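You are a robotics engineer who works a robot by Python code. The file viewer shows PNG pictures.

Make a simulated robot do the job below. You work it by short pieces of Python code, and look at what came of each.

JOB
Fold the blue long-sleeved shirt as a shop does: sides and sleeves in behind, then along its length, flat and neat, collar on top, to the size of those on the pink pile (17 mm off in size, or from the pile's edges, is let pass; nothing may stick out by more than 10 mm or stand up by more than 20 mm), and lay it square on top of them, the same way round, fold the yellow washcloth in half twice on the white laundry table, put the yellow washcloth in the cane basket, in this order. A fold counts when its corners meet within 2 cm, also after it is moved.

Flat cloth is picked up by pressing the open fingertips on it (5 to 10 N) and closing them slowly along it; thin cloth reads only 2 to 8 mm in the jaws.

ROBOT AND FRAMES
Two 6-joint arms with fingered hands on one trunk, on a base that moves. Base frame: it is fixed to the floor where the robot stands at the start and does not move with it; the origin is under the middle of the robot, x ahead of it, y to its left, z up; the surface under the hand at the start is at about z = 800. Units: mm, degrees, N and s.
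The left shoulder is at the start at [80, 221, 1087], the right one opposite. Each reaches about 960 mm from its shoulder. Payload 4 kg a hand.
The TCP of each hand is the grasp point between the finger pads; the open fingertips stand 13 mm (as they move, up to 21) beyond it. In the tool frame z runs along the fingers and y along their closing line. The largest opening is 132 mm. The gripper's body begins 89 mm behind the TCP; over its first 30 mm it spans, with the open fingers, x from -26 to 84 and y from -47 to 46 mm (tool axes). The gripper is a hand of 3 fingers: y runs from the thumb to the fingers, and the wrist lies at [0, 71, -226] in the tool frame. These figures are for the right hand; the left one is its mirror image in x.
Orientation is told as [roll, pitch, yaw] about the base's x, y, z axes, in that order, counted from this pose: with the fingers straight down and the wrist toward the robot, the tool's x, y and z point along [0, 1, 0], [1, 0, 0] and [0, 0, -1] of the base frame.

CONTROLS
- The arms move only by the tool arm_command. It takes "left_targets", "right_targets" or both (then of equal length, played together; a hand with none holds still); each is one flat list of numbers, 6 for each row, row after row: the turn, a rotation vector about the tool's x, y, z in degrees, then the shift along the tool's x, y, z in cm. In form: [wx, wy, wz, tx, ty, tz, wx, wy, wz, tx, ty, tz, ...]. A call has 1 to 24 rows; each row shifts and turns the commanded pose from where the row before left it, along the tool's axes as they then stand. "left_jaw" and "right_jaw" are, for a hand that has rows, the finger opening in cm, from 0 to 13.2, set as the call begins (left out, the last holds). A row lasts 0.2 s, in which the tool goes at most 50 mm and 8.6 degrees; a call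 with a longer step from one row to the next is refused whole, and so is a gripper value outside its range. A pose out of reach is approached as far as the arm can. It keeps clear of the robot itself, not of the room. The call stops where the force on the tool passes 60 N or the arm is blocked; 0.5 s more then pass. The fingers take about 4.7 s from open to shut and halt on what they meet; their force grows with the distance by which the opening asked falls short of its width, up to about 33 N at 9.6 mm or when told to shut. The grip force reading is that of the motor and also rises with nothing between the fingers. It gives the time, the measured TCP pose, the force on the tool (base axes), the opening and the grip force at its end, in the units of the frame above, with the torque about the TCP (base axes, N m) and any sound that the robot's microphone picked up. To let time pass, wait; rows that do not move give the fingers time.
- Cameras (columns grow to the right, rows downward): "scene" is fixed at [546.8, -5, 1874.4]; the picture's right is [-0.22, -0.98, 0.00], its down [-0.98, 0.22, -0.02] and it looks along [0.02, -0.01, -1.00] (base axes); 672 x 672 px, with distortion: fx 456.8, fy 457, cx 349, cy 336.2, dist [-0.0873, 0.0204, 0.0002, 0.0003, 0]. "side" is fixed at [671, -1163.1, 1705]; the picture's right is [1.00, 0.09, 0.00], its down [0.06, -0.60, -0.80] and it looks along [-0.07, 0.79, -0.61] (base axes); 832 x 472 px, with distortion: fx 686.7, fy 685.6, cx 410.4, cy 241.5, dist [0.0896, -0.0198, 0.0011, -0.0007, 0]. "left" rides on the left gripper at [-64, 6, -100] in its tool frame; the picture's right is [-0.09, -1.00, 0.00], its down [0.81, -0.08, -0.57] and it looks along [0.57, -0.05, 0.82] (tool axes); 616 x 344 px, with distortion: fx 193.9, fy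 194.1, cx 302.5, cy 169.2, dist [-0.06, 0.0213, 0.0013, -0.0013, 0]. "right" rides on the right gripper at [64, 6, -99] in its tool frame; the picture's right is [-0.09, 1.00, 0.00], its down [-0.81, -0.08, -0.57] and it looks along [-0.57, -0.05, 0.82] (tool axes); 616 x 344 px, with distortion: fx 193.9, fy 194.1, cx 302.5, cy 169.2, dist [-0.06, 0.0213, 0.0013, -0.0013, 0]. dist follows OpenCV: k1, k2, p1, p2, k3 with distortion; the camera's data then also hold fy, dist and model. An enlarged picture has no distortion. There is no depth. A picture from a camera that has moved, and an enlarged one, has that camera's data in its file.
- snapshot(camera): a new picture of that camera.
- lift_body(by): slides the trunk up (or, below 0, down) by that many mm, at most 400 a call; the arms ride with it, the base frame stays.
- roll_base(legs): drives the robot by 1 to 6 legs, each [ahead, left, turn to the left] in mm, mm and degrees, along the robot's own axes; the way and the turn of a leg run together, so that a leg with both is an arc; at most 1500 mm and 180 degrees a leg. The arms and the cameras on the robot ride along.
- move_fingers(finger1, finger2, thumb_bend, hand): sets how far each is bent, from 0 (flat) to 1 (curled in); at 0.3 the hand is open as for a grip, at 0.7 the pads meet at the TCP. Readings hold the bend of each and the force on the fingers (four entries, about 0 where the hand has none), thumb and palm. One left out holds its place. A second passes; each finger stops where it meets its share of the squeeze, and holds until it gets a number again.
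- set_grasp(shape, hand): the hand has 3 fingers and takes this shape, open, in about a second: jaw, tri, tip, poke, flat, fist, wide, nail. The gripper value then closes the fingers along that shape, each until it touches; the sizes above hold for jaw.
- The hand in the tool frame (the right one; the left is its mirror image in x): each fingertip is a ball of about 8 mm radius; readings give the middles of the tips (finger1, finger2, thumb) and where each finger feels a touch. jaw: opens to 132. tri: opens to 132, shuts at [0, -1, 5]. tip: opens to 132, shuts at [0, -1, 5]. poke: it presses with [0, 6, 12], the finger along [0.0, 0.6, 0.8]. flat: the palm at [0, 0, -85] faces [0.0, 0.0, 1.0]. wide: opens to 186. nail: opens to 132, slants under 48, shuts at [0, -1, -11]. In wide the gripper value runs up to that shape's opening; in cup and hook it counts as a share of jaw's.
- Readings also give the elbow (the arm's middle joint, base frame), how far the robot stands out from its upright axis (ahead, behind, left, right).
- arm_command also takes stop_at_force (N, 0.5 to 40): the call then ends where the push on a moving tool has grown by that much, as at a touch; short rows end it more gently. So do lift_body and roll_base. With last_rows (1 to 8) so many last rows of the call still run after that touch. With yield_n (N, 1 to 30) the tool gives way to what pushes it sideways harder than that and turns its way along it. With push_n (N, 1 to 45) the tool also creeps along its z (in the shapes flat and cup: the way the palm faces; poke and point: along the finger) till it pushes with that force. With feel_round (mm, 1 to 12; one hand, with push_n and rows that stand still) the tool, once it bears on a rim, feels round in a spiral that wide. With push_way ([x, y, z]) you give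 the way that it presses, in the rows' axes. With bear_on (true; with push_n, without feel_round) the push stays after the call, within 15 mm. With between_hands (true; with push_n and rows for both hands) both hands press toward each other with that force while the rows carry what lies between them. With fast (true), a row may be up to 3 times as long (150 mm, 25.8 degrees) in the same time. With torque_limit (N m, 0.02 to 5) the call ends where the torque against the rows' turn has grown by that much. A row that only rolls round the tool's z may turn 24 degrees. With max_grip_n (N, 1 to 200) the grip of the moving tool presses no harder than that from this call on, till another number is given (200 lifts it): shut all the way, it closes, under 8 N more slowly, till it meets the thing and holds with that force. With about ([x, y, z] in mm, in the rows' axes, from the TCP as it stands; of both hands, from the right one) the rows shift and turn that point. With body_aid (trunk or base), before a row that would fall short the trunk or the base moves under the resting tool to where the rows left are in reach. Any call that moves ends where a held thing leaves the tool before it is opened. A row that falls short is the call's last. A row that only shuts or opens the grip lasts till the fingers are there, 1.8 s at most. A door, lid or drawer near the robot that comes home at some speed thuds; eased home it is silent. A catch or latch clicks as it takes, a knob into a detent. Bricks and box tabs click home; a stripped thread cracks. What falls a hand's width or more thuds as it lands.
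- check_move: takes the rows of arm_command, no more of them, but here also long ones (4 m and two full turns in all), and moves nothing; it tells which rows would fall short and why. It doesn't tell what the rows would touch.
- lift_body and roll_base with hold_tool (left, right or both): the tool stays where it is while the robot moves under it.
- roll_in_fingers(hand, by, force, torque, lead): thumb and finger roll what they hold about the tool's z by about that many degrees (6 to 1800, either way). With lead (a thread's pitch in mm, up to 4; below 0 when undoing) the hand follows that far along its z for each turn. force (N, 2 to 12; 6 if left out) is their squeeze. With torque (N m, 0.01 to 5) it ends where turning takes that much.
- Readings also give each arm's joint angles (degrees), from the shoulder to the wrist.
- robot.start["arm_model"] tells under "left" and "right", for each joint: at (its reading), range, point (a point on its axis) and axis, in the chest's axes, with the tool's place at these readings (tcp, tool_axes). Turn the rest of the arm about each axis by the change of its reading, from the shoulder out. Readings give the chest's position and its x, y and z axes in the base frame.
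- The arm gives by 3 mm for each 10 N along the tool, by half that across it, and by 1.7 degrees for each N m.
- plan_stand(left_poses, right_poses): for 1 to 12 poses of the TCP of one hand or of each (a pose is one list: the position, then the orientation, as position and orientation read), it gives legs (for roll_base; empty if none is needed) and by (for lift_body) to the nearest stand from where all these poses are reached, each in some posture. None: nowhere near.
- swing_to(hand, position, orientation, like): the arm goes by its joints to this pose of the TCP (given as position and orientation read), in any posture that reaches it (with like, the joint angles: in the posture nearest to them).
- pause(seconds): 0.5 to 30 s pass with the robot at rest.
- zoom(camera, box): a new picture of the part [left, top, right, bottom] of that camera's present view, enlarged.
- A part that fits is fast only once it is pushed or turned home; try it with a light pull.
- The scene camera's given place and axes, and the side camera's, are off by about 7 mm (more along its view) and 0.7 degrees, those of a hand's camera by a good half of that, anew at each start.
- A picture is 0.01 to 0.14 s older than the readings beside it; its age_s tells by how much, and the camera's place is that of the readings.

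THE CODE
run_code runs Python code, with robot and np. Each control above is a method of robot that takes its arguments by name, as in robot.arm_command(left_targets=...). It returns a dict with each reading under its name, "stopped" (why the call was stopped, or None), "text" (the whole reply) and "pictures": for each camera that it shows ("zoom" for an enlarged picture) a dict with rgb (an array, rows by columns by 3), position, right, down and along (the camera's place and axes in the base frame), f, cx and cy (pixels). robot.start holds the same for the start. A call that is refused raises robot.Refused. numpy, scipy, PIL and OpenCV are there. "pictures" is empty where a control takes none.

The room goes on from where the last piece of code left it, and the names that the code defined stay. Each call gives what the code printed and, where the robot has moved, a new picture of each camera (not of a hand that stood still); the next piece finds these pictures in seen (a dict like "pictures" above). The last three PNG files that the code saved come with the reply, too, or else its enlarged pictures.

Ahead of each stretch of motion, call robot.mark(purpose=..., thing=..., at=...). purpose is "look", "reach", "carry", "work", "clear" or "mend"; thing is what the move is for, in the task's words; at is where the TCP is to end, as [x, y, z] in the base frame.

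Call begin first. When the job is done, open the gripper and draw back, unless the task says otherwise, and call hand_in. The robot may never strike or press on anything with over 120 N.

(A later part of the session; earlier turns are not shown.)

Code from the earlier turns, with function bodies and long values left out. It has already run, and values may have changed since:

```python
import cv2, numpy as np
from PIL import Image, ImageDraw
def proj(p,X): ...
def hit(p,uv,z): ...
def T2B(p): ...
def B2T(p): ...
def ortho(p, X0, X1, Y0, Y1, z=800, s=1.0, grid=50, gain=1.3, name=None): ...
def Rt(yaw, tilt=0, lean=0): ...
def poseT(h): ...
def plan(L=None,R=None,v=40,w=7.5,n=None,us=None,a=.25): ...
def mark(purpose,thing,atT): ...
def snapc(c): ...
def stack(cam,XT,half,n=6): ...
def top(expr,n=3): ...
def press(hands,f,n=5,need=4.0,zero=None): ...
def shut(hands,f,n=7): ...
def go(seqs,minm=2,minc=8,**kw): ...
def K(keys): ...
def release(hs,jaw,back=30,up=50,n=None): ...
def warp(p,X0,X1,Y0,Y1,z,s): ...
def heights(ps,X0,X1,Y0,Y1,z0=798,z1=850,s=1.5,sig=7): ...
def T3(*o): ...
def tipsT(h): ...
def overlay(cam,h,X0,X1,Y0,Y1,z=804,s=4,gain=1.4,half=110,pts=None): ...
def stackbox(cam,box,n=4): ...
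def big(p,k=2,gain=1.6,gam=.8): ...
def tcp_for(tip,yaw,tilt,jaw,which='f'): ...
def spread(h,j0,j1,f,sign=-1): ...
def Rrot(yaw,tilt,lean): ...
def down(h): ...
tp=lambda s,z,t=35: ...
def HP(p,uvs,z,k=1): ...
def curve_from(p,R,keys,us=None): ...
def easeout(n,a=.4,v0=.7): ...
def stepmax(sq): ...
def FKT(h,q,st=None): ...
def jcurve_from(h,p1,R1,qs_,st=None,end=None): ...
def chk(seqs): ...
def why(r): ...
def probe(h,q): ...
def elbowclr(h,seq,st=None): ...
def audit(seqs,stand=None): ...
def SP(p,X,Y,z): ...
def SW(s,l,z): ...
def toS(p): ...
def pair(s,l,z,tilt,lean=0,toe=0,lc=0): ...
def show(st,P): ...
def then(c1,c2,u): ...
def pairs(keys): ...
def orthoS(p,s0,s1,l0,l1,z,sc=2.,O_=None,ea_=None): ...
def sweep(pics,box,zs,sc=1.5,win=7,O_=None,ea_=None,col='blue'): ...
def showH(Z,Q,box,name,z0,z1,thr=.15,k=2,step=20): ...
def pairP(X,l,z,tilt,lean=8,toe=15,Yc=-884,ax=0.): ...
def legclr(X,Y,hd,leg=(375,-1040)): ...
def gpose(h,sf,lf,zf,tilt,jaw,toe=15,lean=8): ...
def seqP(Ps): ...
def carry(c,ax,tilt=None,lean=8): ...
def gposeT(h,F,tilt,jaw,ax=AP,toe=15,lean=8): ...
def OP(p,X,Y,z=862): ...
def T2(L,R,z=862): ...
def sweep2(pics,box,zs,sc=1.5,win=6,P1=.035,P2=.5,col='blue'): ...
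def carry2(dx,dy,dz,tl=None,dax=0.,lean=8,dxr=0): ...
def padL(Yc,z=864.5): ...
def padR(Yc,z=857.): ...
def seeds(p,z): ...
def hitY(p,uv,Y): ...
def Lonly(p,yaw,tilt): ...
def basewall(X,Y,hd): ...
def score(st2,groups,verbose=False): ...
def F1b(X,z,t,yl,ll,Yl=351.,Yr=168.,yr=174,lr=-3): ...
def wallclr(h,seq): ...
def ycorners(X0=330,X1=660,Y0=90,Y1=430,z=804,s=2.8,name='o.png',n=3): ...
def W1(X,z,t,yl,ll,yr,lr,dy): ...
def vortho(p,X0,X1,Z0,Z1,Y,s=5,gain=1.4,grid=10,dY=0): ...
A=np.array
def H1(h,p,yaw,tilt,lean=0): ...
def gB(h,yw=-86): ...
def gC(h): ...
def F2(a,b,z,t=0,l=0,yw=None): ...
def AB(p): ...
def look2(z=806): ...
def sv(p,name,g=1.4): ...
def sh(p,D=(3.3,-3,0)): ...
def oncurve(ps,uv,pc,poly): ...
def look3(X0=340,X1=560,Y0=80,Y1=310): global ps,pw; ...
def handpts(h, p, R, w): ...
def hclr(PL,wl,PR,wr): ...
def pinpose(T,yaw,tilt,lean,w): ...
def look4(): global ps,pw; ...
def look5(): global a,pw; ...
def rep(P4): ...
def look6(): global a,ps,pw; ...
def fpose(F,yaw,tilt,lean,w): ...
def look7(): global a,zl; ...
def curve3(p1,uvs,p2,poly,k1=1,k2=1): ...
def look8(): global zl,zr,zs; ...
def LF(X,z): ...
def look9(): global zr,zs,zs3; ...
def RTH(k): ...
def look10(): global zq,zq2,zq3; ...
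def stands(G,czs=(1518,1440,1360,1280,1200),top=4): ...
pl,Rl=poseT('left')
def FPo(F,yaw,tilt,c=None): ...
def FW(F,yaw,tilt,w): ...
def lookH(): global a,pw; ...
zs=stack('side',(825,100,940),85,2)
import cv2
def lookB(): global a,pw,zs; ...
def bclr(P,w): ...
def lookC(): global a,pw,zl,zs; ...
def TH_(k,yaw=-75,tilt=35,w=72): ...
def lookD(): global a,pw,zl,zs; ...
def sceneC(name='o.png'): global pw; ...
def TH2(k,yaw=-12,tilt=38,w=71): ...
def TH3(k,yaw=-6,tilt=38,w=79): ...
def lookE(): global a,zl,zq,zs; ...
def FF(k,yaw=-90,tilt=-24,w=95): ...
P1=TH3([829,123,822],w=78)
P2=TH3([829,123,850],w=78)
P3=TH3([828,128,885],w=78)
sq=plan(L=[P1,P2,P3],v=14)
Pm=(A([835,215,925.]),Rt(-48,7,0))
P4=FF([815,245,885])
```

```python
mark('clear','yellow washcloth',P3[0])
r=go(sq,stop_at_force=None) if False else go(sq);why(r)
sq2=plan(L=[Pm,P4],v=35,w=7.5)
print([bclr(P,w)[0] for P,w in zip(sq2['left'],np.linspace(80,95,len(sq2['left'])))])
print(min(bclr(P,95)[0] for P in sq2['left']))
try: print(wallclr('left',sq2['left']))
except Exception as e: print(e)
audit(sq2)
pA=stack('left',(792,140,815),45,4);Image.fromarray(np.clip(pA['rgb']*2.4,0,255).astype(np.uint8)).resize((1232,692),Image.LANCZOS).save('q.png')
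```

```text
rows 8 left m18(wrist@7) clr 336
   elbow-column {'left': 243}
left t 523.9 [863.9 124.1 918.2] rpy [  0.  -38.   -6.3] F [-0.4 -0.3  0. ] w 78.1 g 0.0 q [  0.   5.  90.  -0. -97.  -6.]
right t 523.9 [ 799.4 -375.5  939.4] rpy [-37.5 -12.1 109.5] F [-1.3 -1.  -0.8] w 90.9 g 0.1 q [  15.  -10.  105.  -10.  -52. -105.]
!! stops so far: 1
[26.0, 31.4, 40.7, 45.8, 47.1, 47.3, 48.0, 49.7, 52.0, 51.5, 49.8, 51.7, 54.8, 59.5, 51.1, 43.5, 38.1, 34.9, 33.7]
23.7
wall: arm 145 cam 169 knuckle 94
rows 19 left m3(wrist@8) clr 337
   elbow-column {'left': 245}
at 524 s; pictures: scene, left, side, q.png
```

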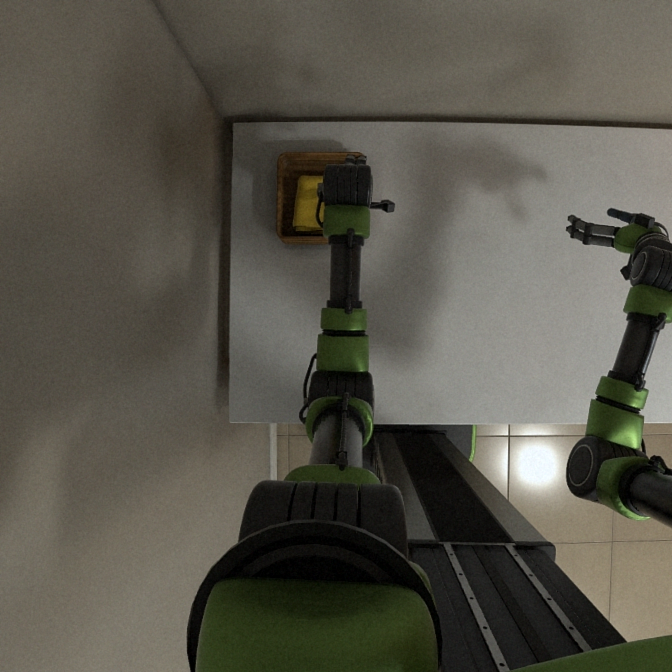

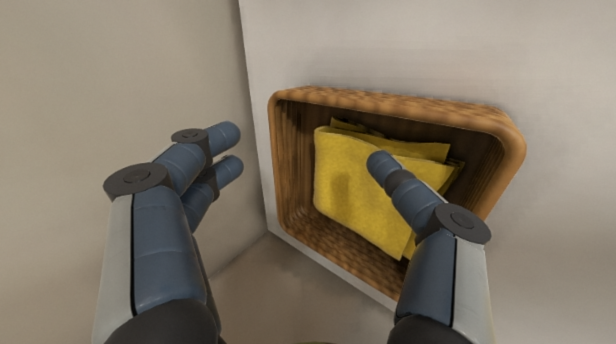

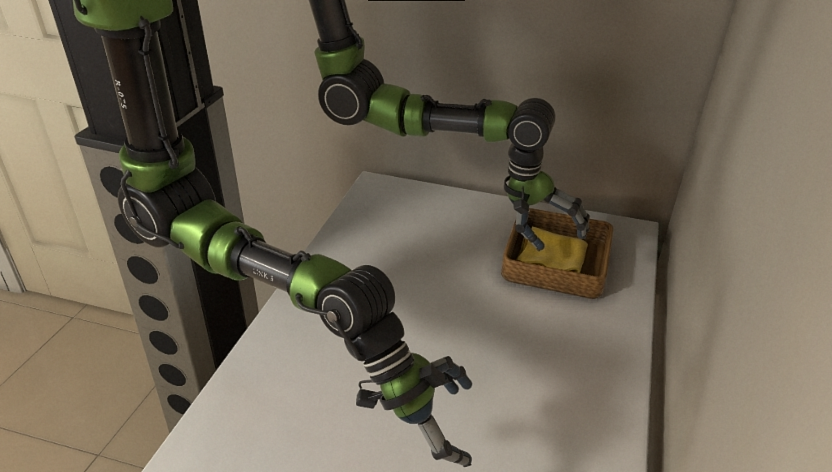

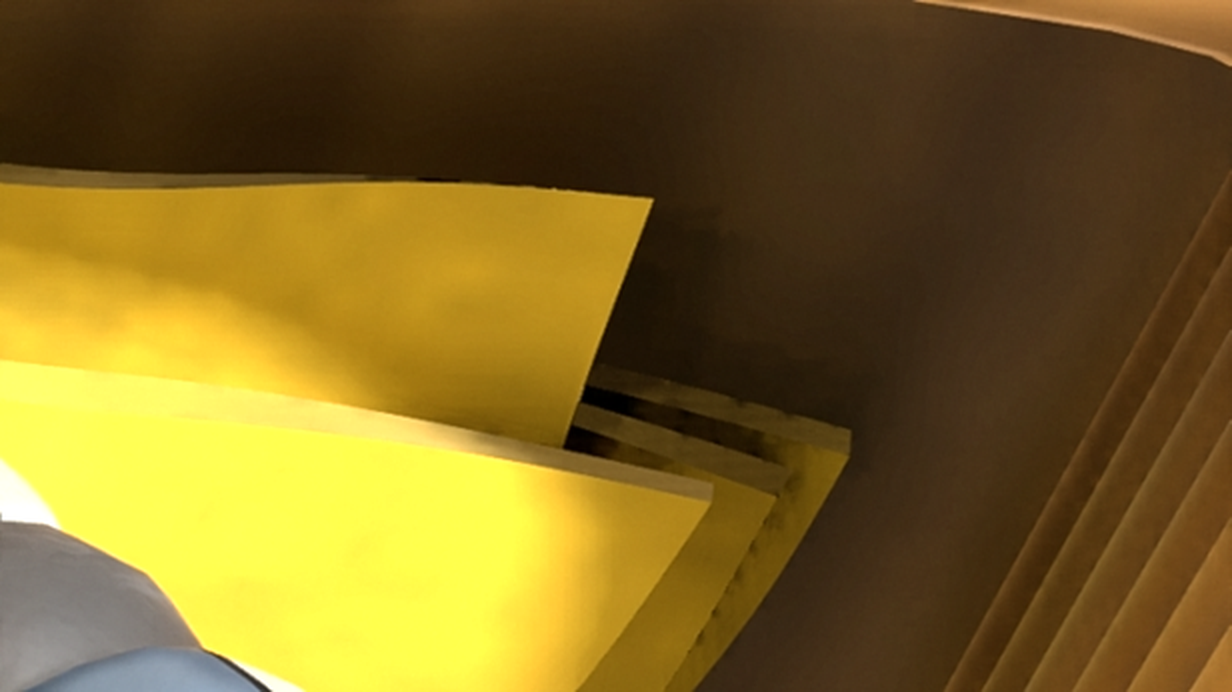

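```python
best=None
for t in (7,12,17,22):
    Pm=(A([835,215,922.]),Rt(-50,t,0));s=plan(L=[Pm,P4],v=35,w=7.5);print(t,end=' ');audit(s);print(min(bclr(P,95)[0] for P in s['left']))
```

```text
7 rows 19 left m4(wrist@8) clr 337
   elbow-column {'left': 245}
23.6
12 rows 19 left m6(wrist@7) clr 337
   elbow-column {'left': 245}
23.7
17 rows 19 left m8(wrist@7) clr 337
   elbow-column {'left': 244}
23.8
22 rows 19 left m11(wrist@6) clr 337
   elbow-column {'left': 244}
23.9
at 524 s; pictures: none, as the robot has not moved
```

```python
Pm=(A([835,215,922.]),Rt(-50,15,0));sq2=plan(L=[Pm,P4],v=35,w=7.5)
mark('reach','yellow washcloth',P4[0])
r=go(sq2,lj=95);why(r)
pB=stack('left',(792,140,815),40,4);Image.fromarray(np.clip(pB['rgb']*2.2,0,255).astype(np.uint8)).resize((1232,692),Image.LANCZOS).save('q.png')
pB2=stack('left',(810,220,820),90,3);Image.fromarray(np.clip(pB2['rgb']*1.6,0,255).astype(np.uint8)).resize((1232,692),Image.LANCZOS).save('l.png')
pw=stack('scene',(860,196,815),48,3);_=ortho(sh(pw),760,970,90,300,z=818,s=4,grid=10,gain=1.9,name='o.png')
print(tipsT('left').round(1))
```

```text
rows 19 left m7(wrist@7) clr 337
   elbow-column {'left': 245}
left t 528.2 [814.3 293.8 911.5] rpy [ -0.2  23.9 -89.8] F [1.  0.3 1.7] w 94.7 g 0.1 q [  1.  12.  73. -64. -88. -85.]
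right t 528.2 [ 799.3 -375.4  939.5] rpy [-37.5 -12.1 109.5] F [-1.3 -1.1 -0.7] w 90.9 g 0.0 q [  15.  -10.  105.  -10.  -52. -105.]
!! stops so far: 1
[[802.  245.8 885. ]
 [826.5 245.6 884.5]
 [814.1 346.7 931. ]]
at 528 s; pictures: scene, left, side, q.png, l.png, o.png
```

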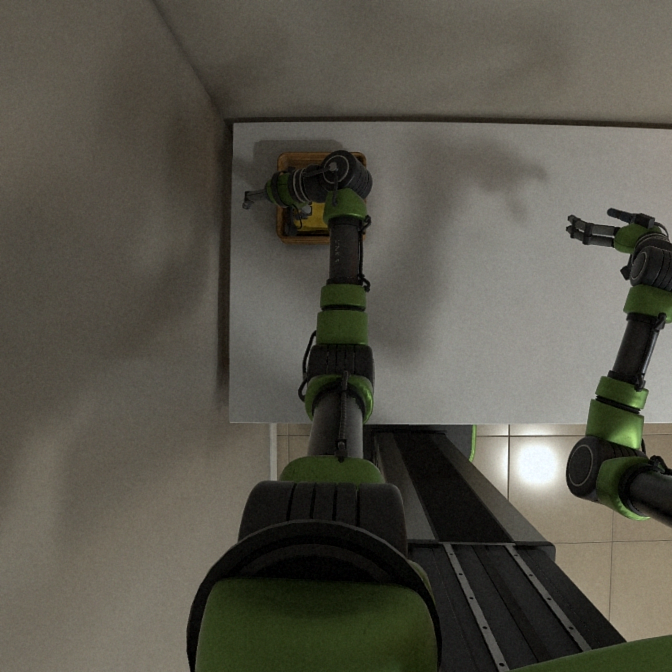

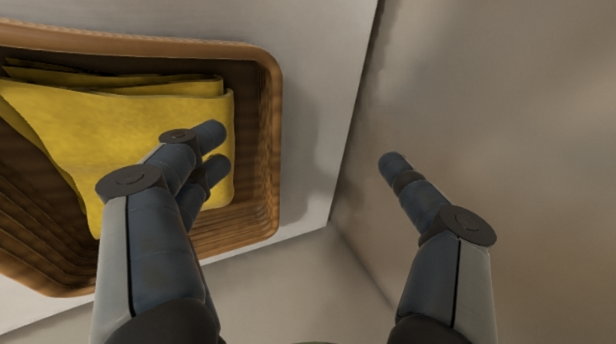

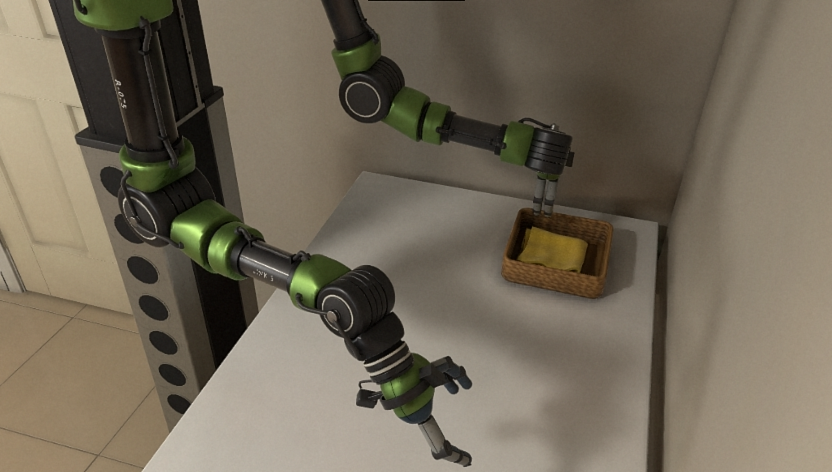

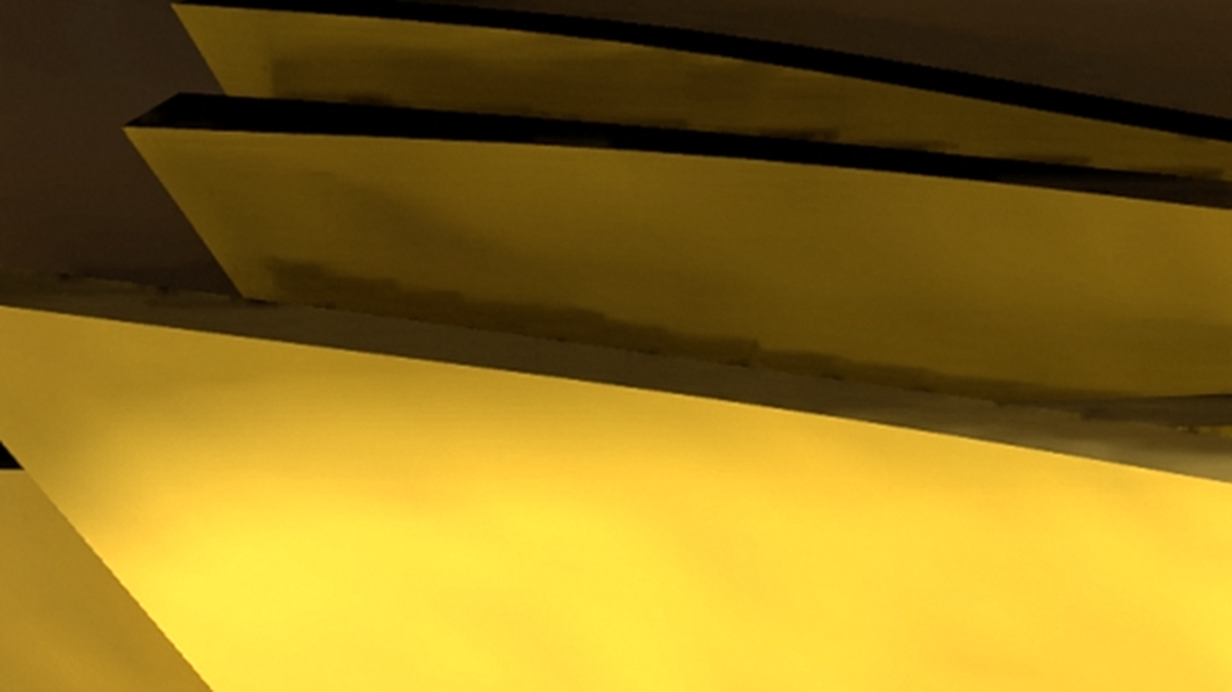

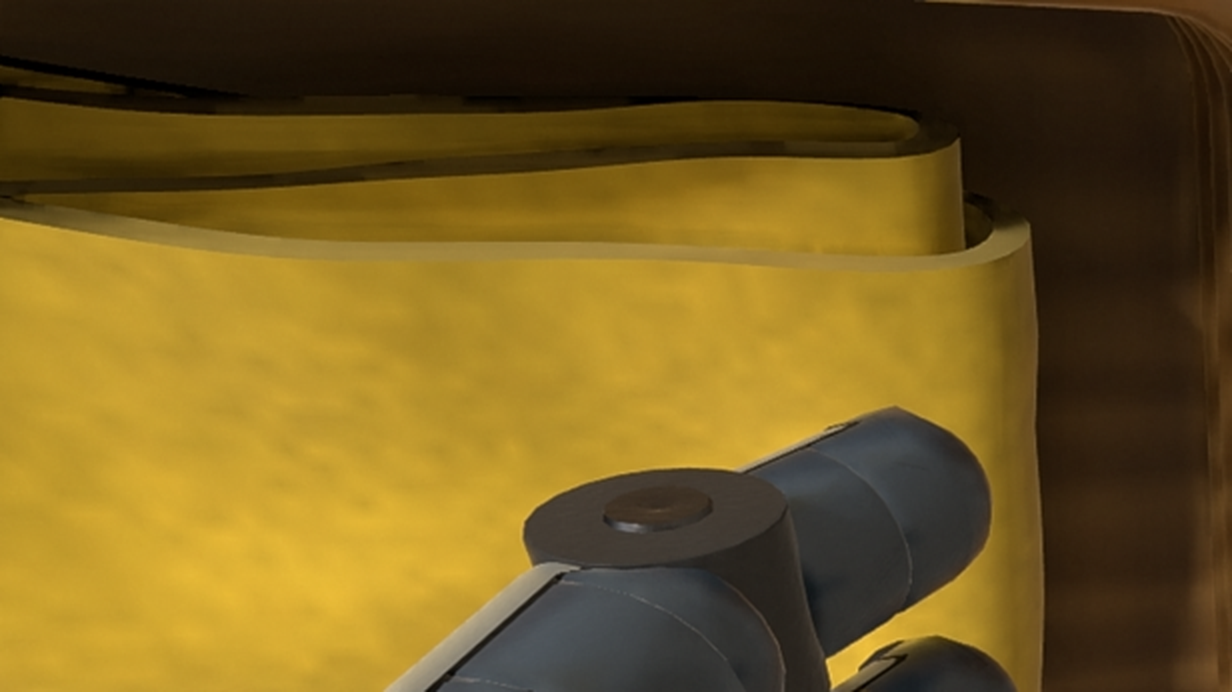

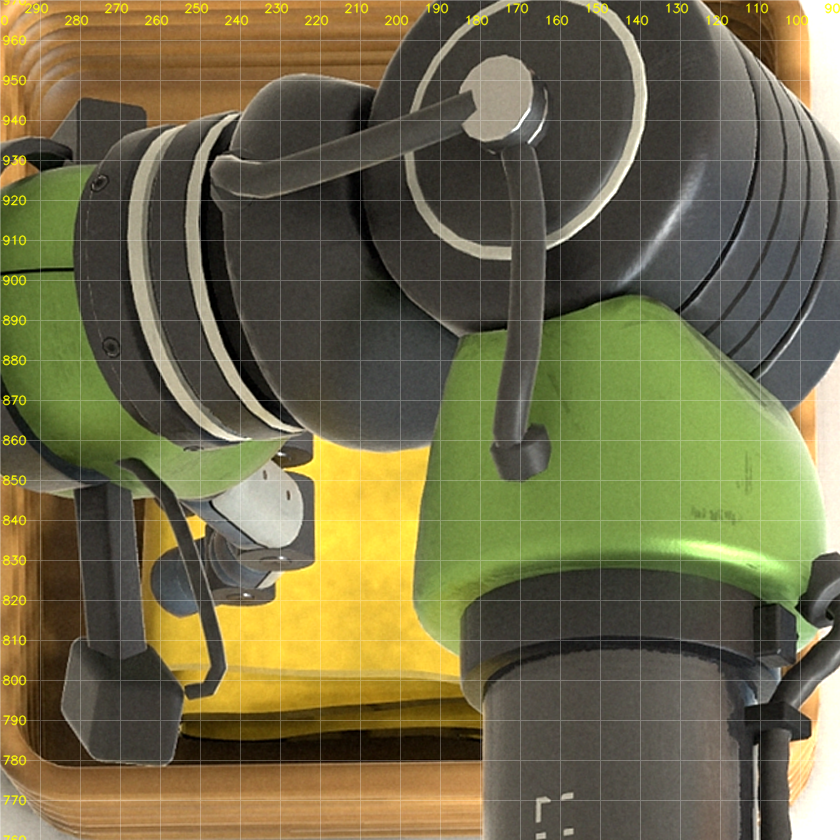

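```python
zs0=stack('side',(850,185,828),50,5);sv(zs0,'zs0.png',1.7)
print([ (n,B2T(hit(pB2,A([uv])/2,z)).round(1)) for n,uv,z in (('outer tip',(1030,228),822),('inner tip',(960,142),820))])
P=FF([817,243,839]);mark('work','yellow washcloth',P[0])
sq=plan(L=[FF([816,243,860]),P],v=10)
r=go(sq,stop_at_force=4);why(r);print(tipsT('left').round(1))
def lookF():
    global zs,pl
    zs=stack('side',(850,185,828),50,5);sv(zs,'zs.png',1.7)
    a=snapc('left');pl=stack('left',(800,225,820),110,3);Image.fromarray(np.clip(pl['rgb']*1.9,0,255).astype(np.uint8)).resize((1232,692),Image.LANCZOS).save('l.png')
lookF()
```

```text
[('outer tip', array([[795.6, 267.5, 822. ]])), ('inner tip', array([[786. , 260.6, 820. ]]))]
rows 7 left m27(wrist@0) clr 338
   elbow-column {'left': 282}
left t 530.6 [816.7 292.1 866.8] rpy [  0.2  23.9 -90.1] F [0.9 0.6 2. ] w 94.7 g 0.0 q [  1.  14.  62. -65. -84. -77.]
right t 530.6 [ 799.3 -375.4  939.5] rpy [-37.5 -12.1 109.5] F [-1.3 -1.1 -0.5] w 90.9 g 0.1 q [  15.  -10.  105.  -10.  -52. -105.]
!! stops so far: 1
[[804.1 244.2 840.3]
 [828.6 243.8 839.9]
 [816.8 345.  886.3]]
at 531 s; pictures: scene, left, side, zs0.png, zs.png, l.png
```

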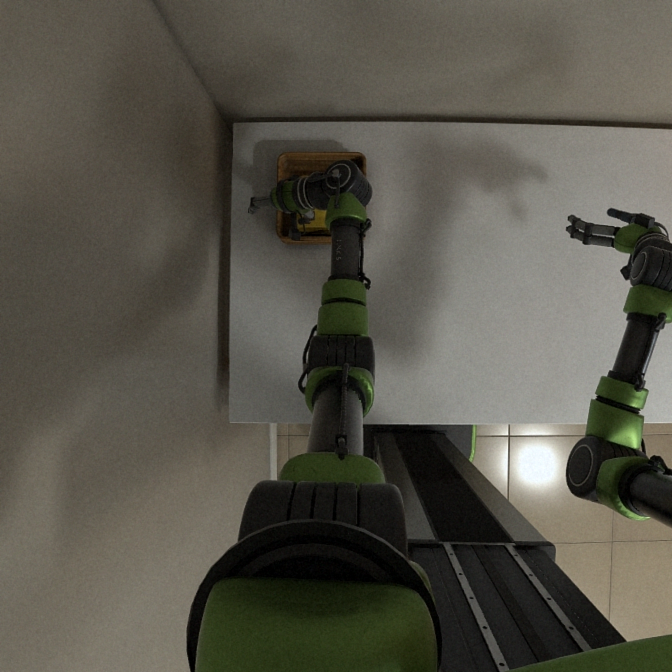

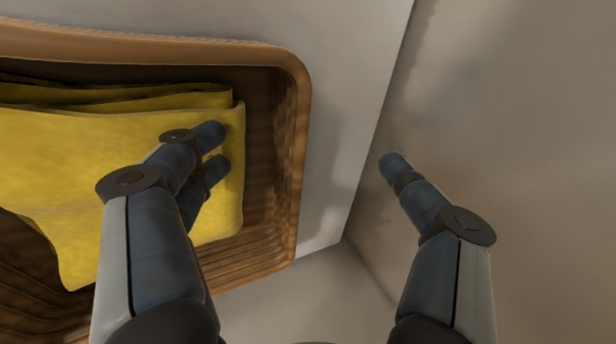

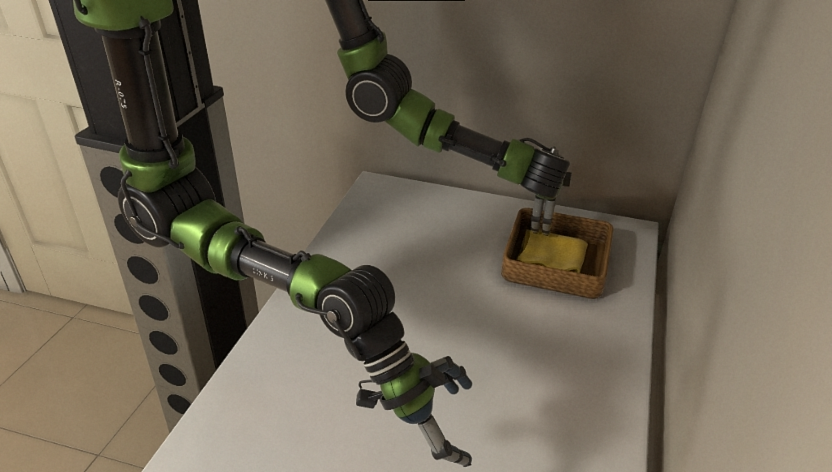

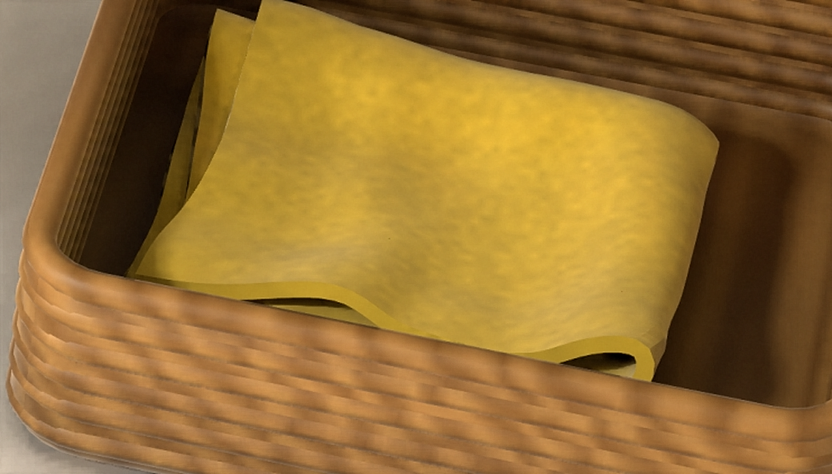

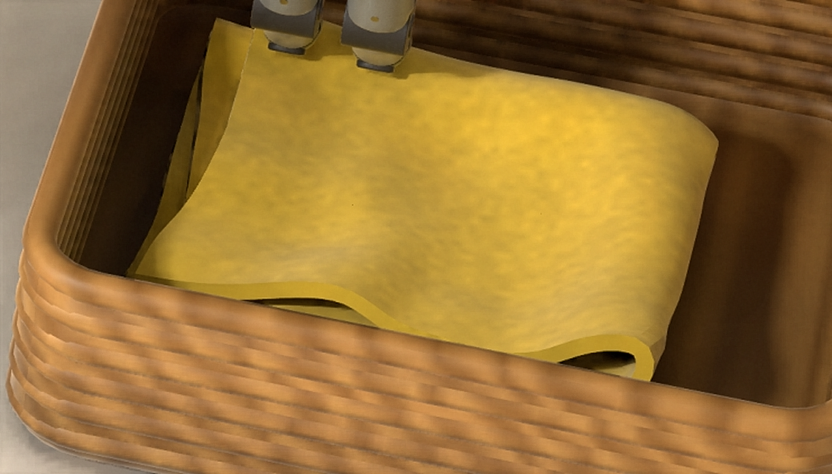

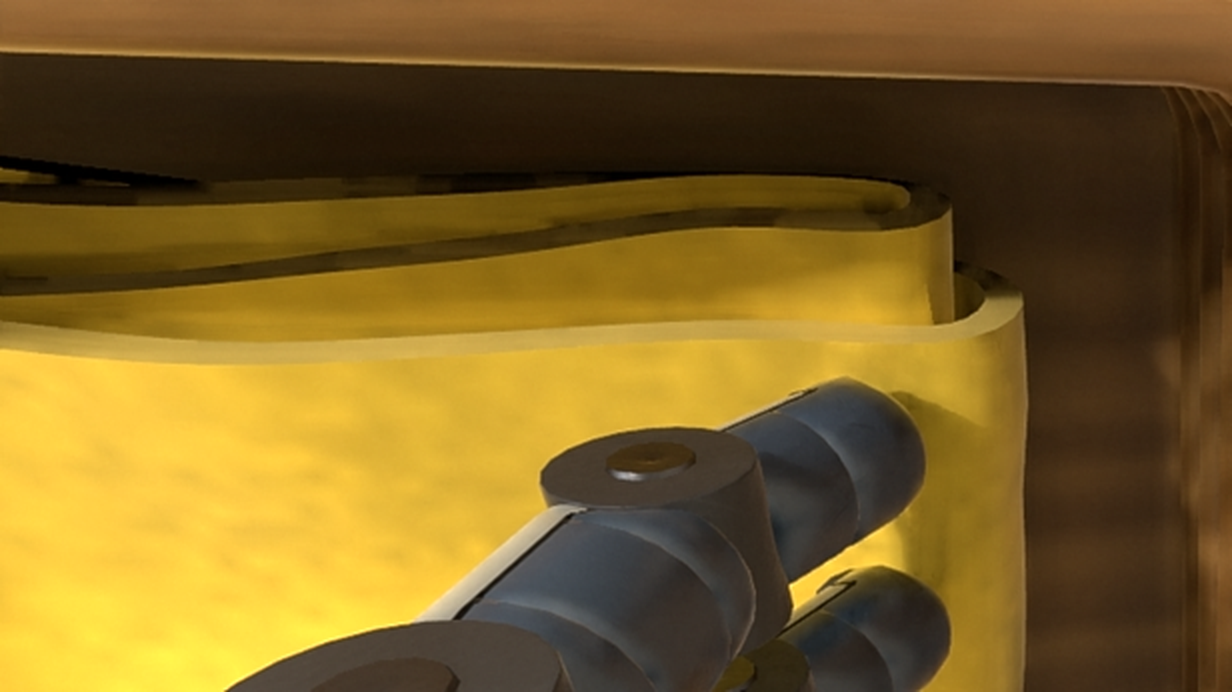

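```python
zs1=zs;pl1=pl
P=FF([816.5,252,834]);mark('work','yellow washcloth',P[0])
sq=plan(L=[FF([816.5,245.5,836]),P],v=3)
r=go(sq,stop_at_force=5);why(r);print(tipsT('left').round(1))
lookF()
def flow(a,b,pts,win=41):
    ga=cv2.cvtColor(np.clip(a['rgb'],0,255).astype(np.uint8),cv2.COLOR_RGB2GRAY);gb=cv2.cvtColor(np.clip(b['rgb'],0,255).astype(np.uint8),cv2.COLOR_RGB2GRAY)
    p1,s,e=cv2.calcOpticalFlowPyrLK(ga,gb,np.float32(pts).reshape(-1,1,2),None,winSize=(win,win),maxLevel=3)
    return (p1.reshape(-1,2)-A(pts)).round(1)
print(flow(zs1,zs,[(140,275),(340,290),(640,345),(712,145),(300,200),(550,200)]))
```

```text
rows 6 left m31(reach@5) clr 338
   elbow-column {'left': 295}
left t 532.1 [816.7 299.8 860.6] rpy [  0.2  23.9 -90. ] F [1.9 0.3 2.1] w 94.7 g 0.1 q [  2.  14.  61. -65. -82. -77.]
right t 532.1 [ 799.2 -375.4  939.5] rpy [-37.5 -12.1 109.5] F [-1.3 -1.2 -0.7] w 90.9 g 0.0 q [  15.  -10.  105.  -10.  -52. -105.]
!! stops so far: 1
[[804.4 250.1 833.1]
 [828.7 251.5 833.7]
 [816.7 352.8 880.1]]
[[ 17.7   3.2]
 [-27.6 -12.8]
 [-15.   -9.8]
 [ -1.8  -3.5]
 [ -3.9 -15.6]
 [ -6.8  -8.4]]
at 532 s; pictures: scene, left, side, zs.png, l.png
```

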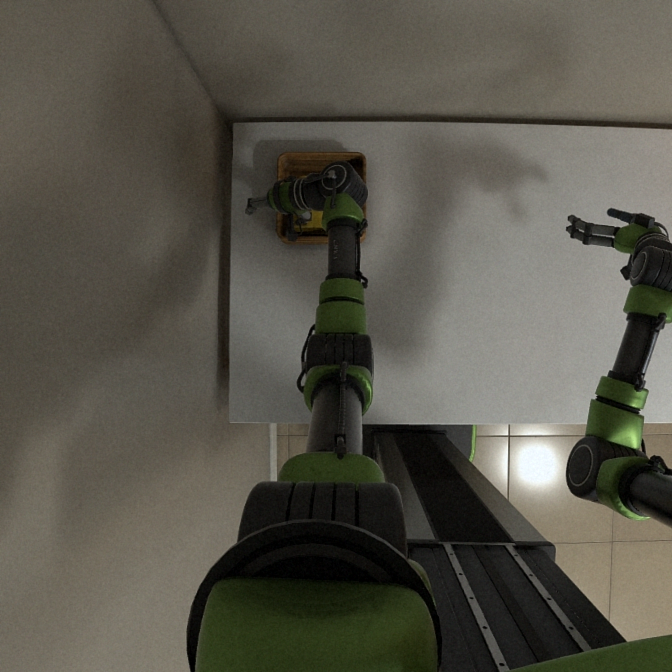

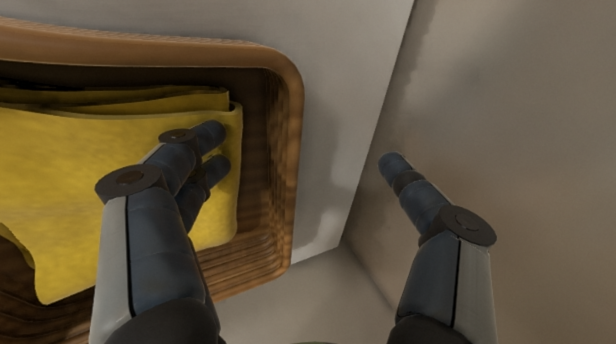

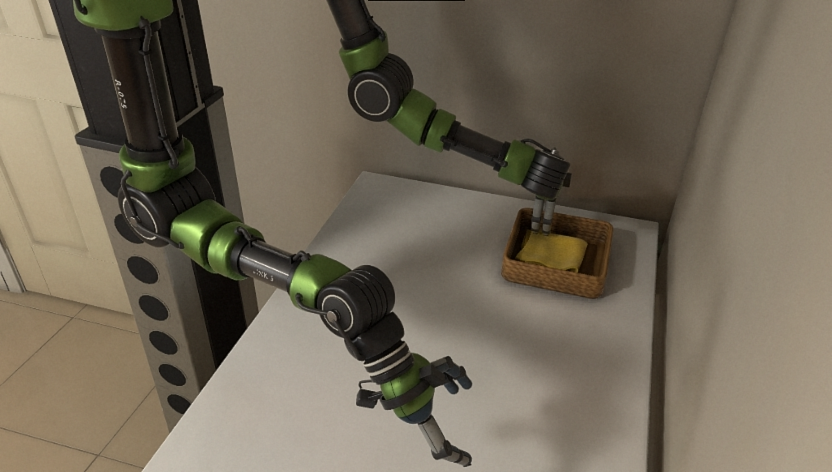

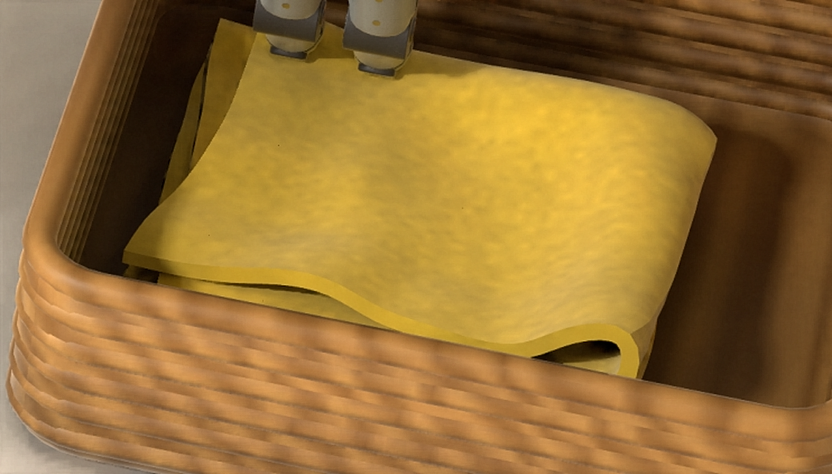

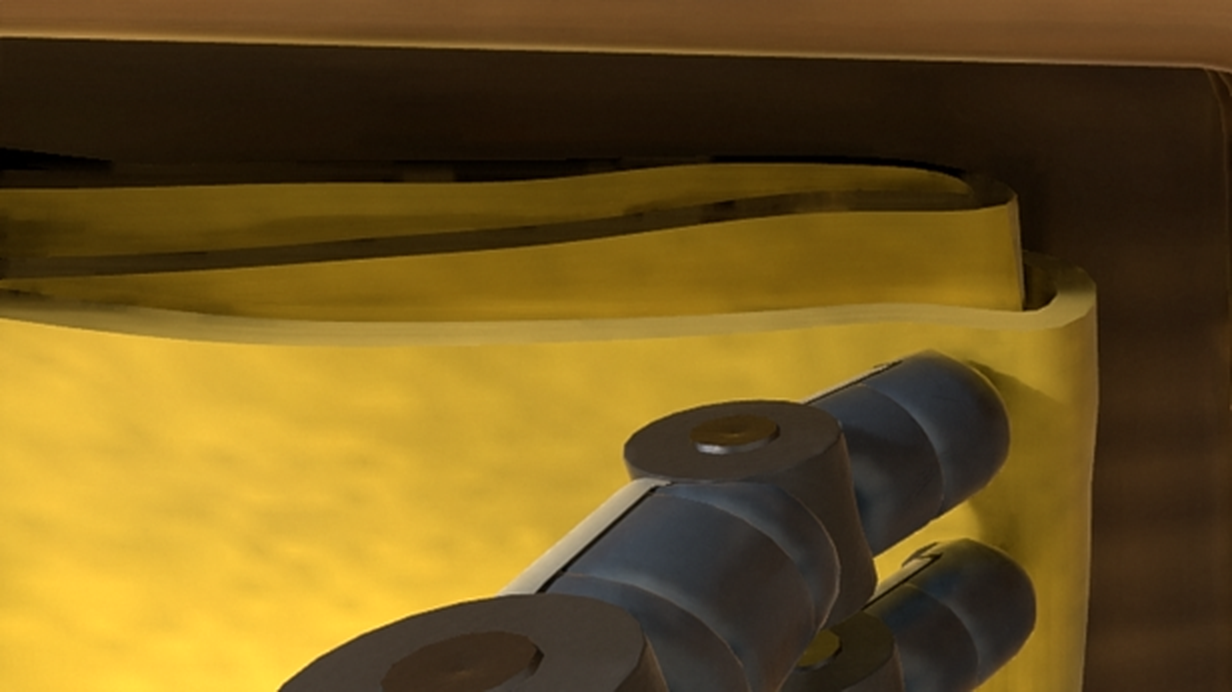

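```python
zs2=zs;pl2=pl
for nm,p in (('zs1',zs1),('zs2',zs2)):
    im=np.clip(p['rgb'][215:345,100:400]*2.2,0,255).astype(np.uint8);Image.fromarray(cv2.resize(im,None,fx=4,fy=4,interpolation=cv2.INTER_CUBIC)).save(nm+'.png')
s=sh(zs2)
for X in ([785,143,826],[793.5,129.5,817],[777.3,145,809],[780.5,146,817],[788,136,817],[913,142,837]):
    print(X,proj(s,T2B(A([X],float))).round(0))
print(HP(s,[(124,250),(132,272)],828),HP(s,[(632,335),(648,343)],837))
print(HP(pl1,[(1022,295),(950,205)],818,2),HP(pl2,[(1097,290),(1017,200)],817,2))
```

```text
[785, 143, 826] [[120. 278.]]
[793.5, 129.5, 817] [[139. 346.]]
[777.3, 145, 809] [[ 85. 320.]]
[780.5, 146, 817] [[101. 295.]]
[788, 136, 817] [[123. 325.]]
[913, 142, 837] [[646. 356.]]
[[783.9 151.8 828. ]
 [787.6 143.8 828. ]] [[908.8 148.9 837. ]
 [912.9 147.1 837. ]]
[[795.9 268.6 818. ]
 [785.3 261.2 818. ]] [[797.  274.1 817. ]
 [786.6 266.2 817. ]]
at 532 s; pictures: zs1.png, zs2.png
```

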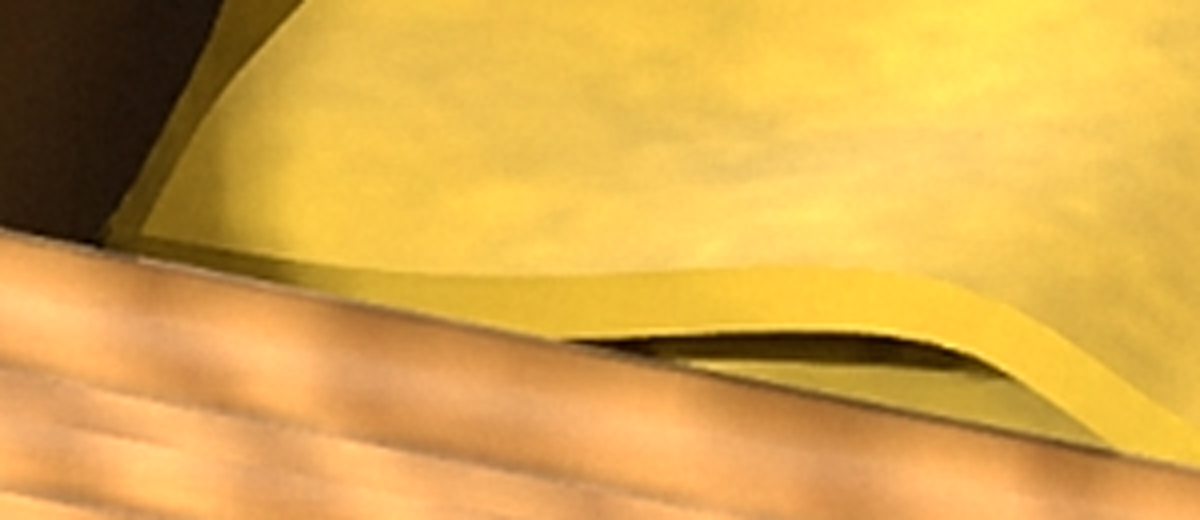

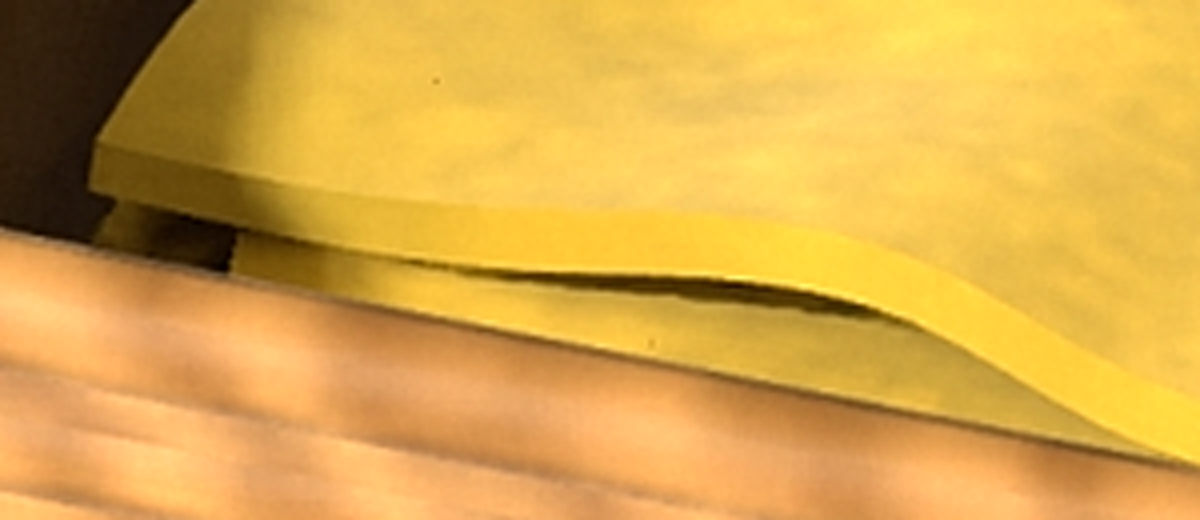

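```python
P=FF([815,222,892]);mark('clear','yellow washcloth',P[0])
sq=plan(L=[FF([816.5,252,845]),FF([816.5,250,862]),P],v=12)
print([bclr(Q,95)[0] for Q in sq['left']])
r=go(sq);why(r)
pC=stack('left',(785,145,815),40,5);Image.fromarray(np.clip(pC['rgb']*2.4,0,255).astype(np.uint8)).resize((1232,692),Image.LANCZOS).save('q.png')
lookF()
```

```text
[20.8, 26.9, 27.5, 28.5, 29.5, 31.9, 35.0, 37.2, 37.9]
rows 9 left m24(wrist@8) clr 336
   elbow-column {'left': 278}
left t 534.3 [815.1 270.5 919.8] rpy [ -0.4  24.4 -90.3] F [1.3 0.7 1.6] w 94.7 g 0.0 q [ -2.  12.  74. -64. -91. -85.]
right t 534.3 [ 799.3 -375.4  939.5] rpy [-37.5 -12.1 109.5] F [-1.2 -1.3 -0.6] w 90.9 g 0.1 q [  15.  -10.  105.  -10.  -52. -105.]
!! stops so far: 1
at 534 s; pictures: scene, left, side, q.png, zs.png, l.png
```

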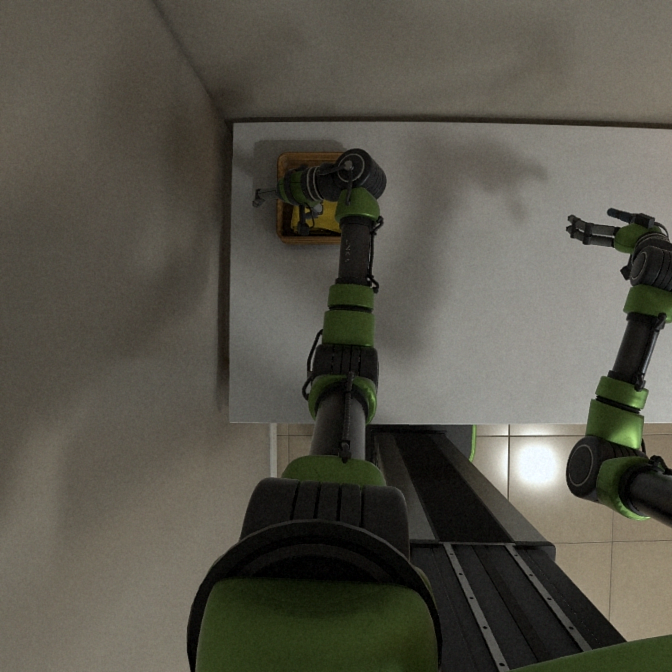

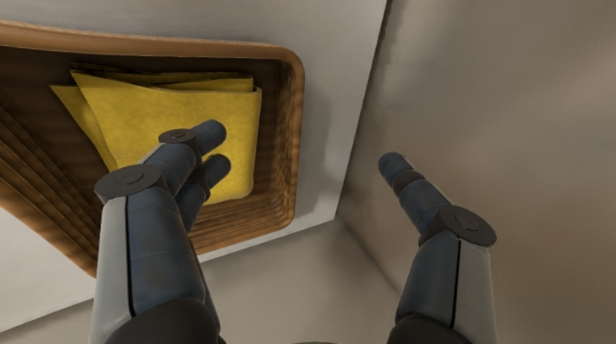

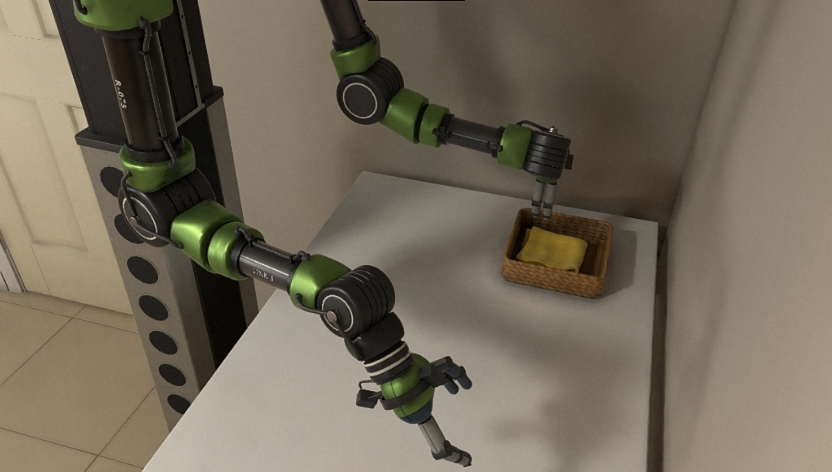

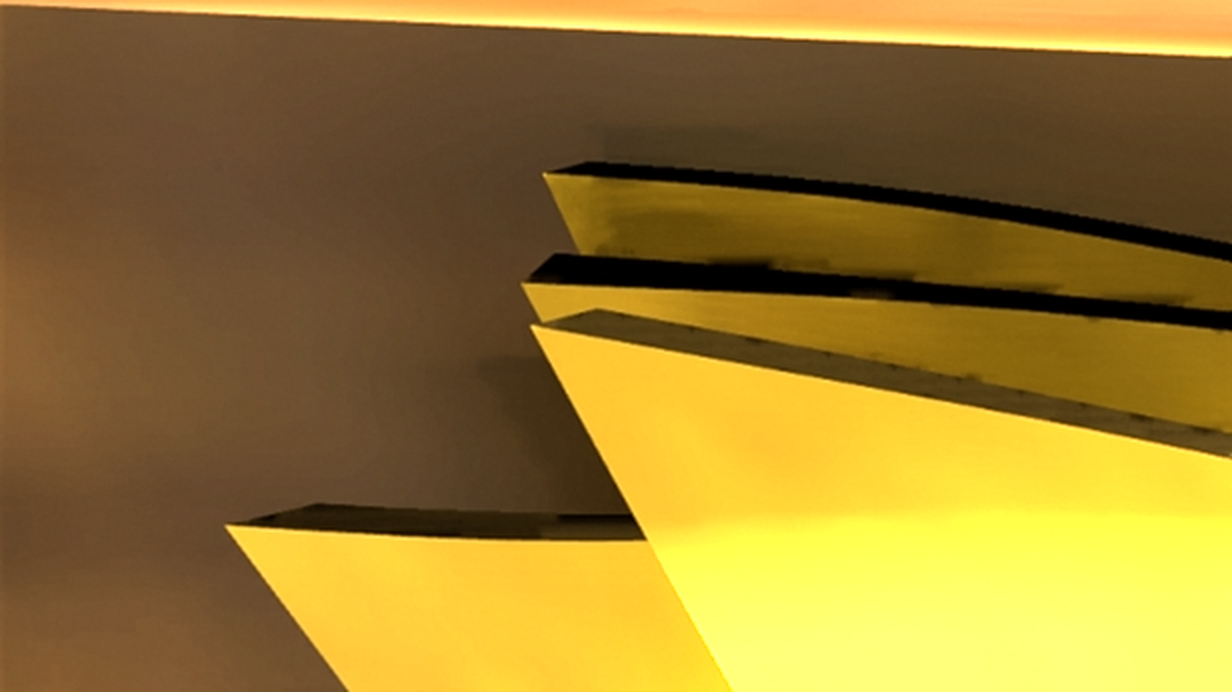

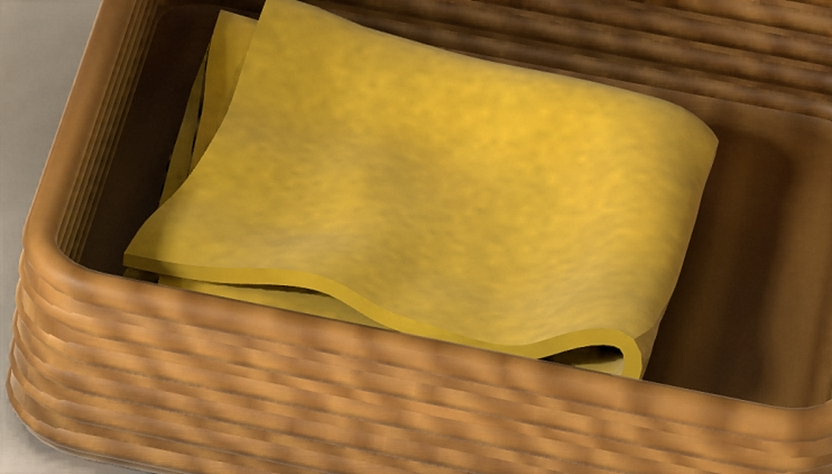

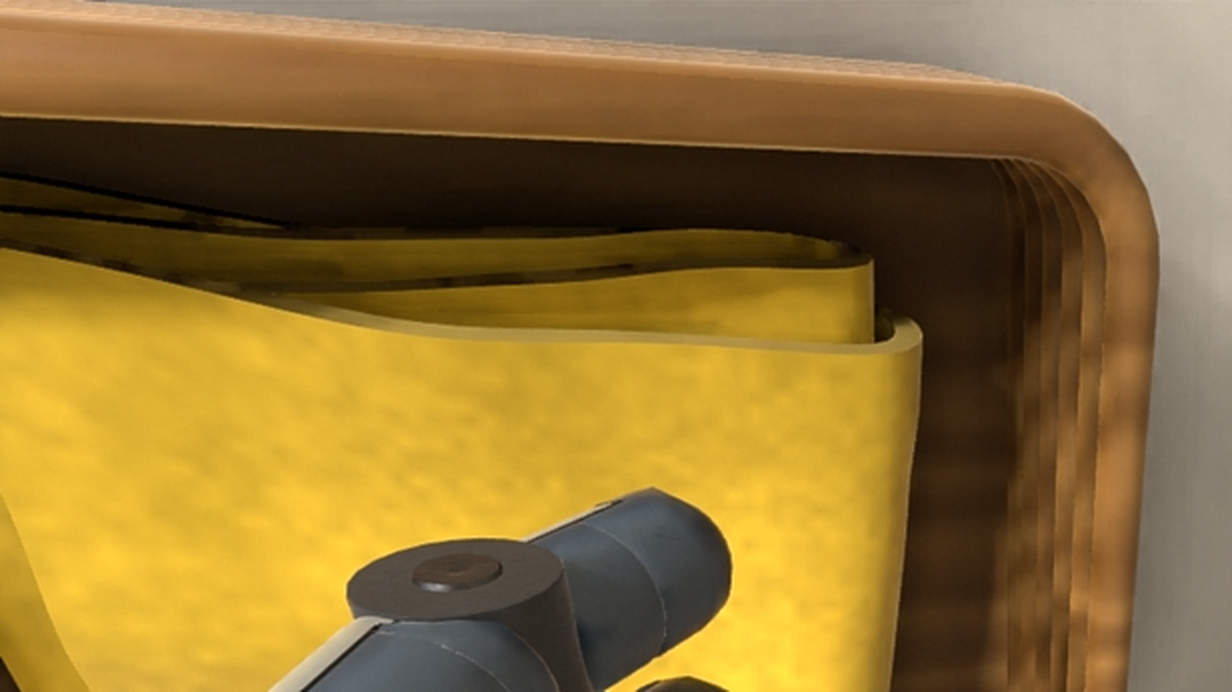

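```python
h=lambda u:(u[0]/2,u[1]/2)
print('bottom top',T3((pA,h((850,455))),(pC,h((543,174)))),'low',T3((pA,h((850,430))),(pC,h((585,162)))))
print('2nd top',T3((pA,h((777,495))),(pC,h((522,283)))),'low',T3((pA,h((785,467))),(pC,h((555,254)))))
print('pB check bottom',T3((pA,h((850,455))),(pB,h((172,4)))),'2nd',T3((pA,h((777,495))),(pB,h((123,127)))))
print('top',T3((sh(zs),(124.5,250)),(pC,h((531,325)))))
for z in (815,818,821,824,827): print(z,'inner',HP(pC,[(226,524)],z,2),'top',HP(pC,[(531,325)],z,2))
pw=stack('scene',(800,150,818),25,5);_=ortho(sh(pw),765,850,105,205,z=818,s=9,grid=10,gain=2.2,name='o.png')
```

```text
bottom top (array([778.3, 144.3, 811.3]), np.float64(0.5)) low (array([778.3, 144.3, 807.2]), np.float64(0.5))
2nd top (array([781.6, 144.9, 818.9]), np.float64(0.5)) low (array([781.2, 144.8, 814.6]), np.float64(0.3))
pB check bottom (array([778.6, 144.5, 811.1]), np.float64(0.8)) 2nd (array([781.8, 145.1, 818.6]), np.float64(0.8))
top (array([783.1, 149.4, 829.7]), np.float64(1.2))
815 inner [[792.7 129.5 815. ]] top [[784.4 143.  815. ]]
818 inner [[792.1 131.  818. ]] top [[783.9 144.3 818. ]]
821 inner [[791.5 132.5 821. ]] top [[783.4 145.5 821. ]]
824 inner [[790.9 133.9 824. ]] top [[782.9 146.8 824. ]]
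827 inner [[790.2 135.4 827. ]] top [[782.4 148.1 827. ]]
at 534 s; pictures: o.png
```

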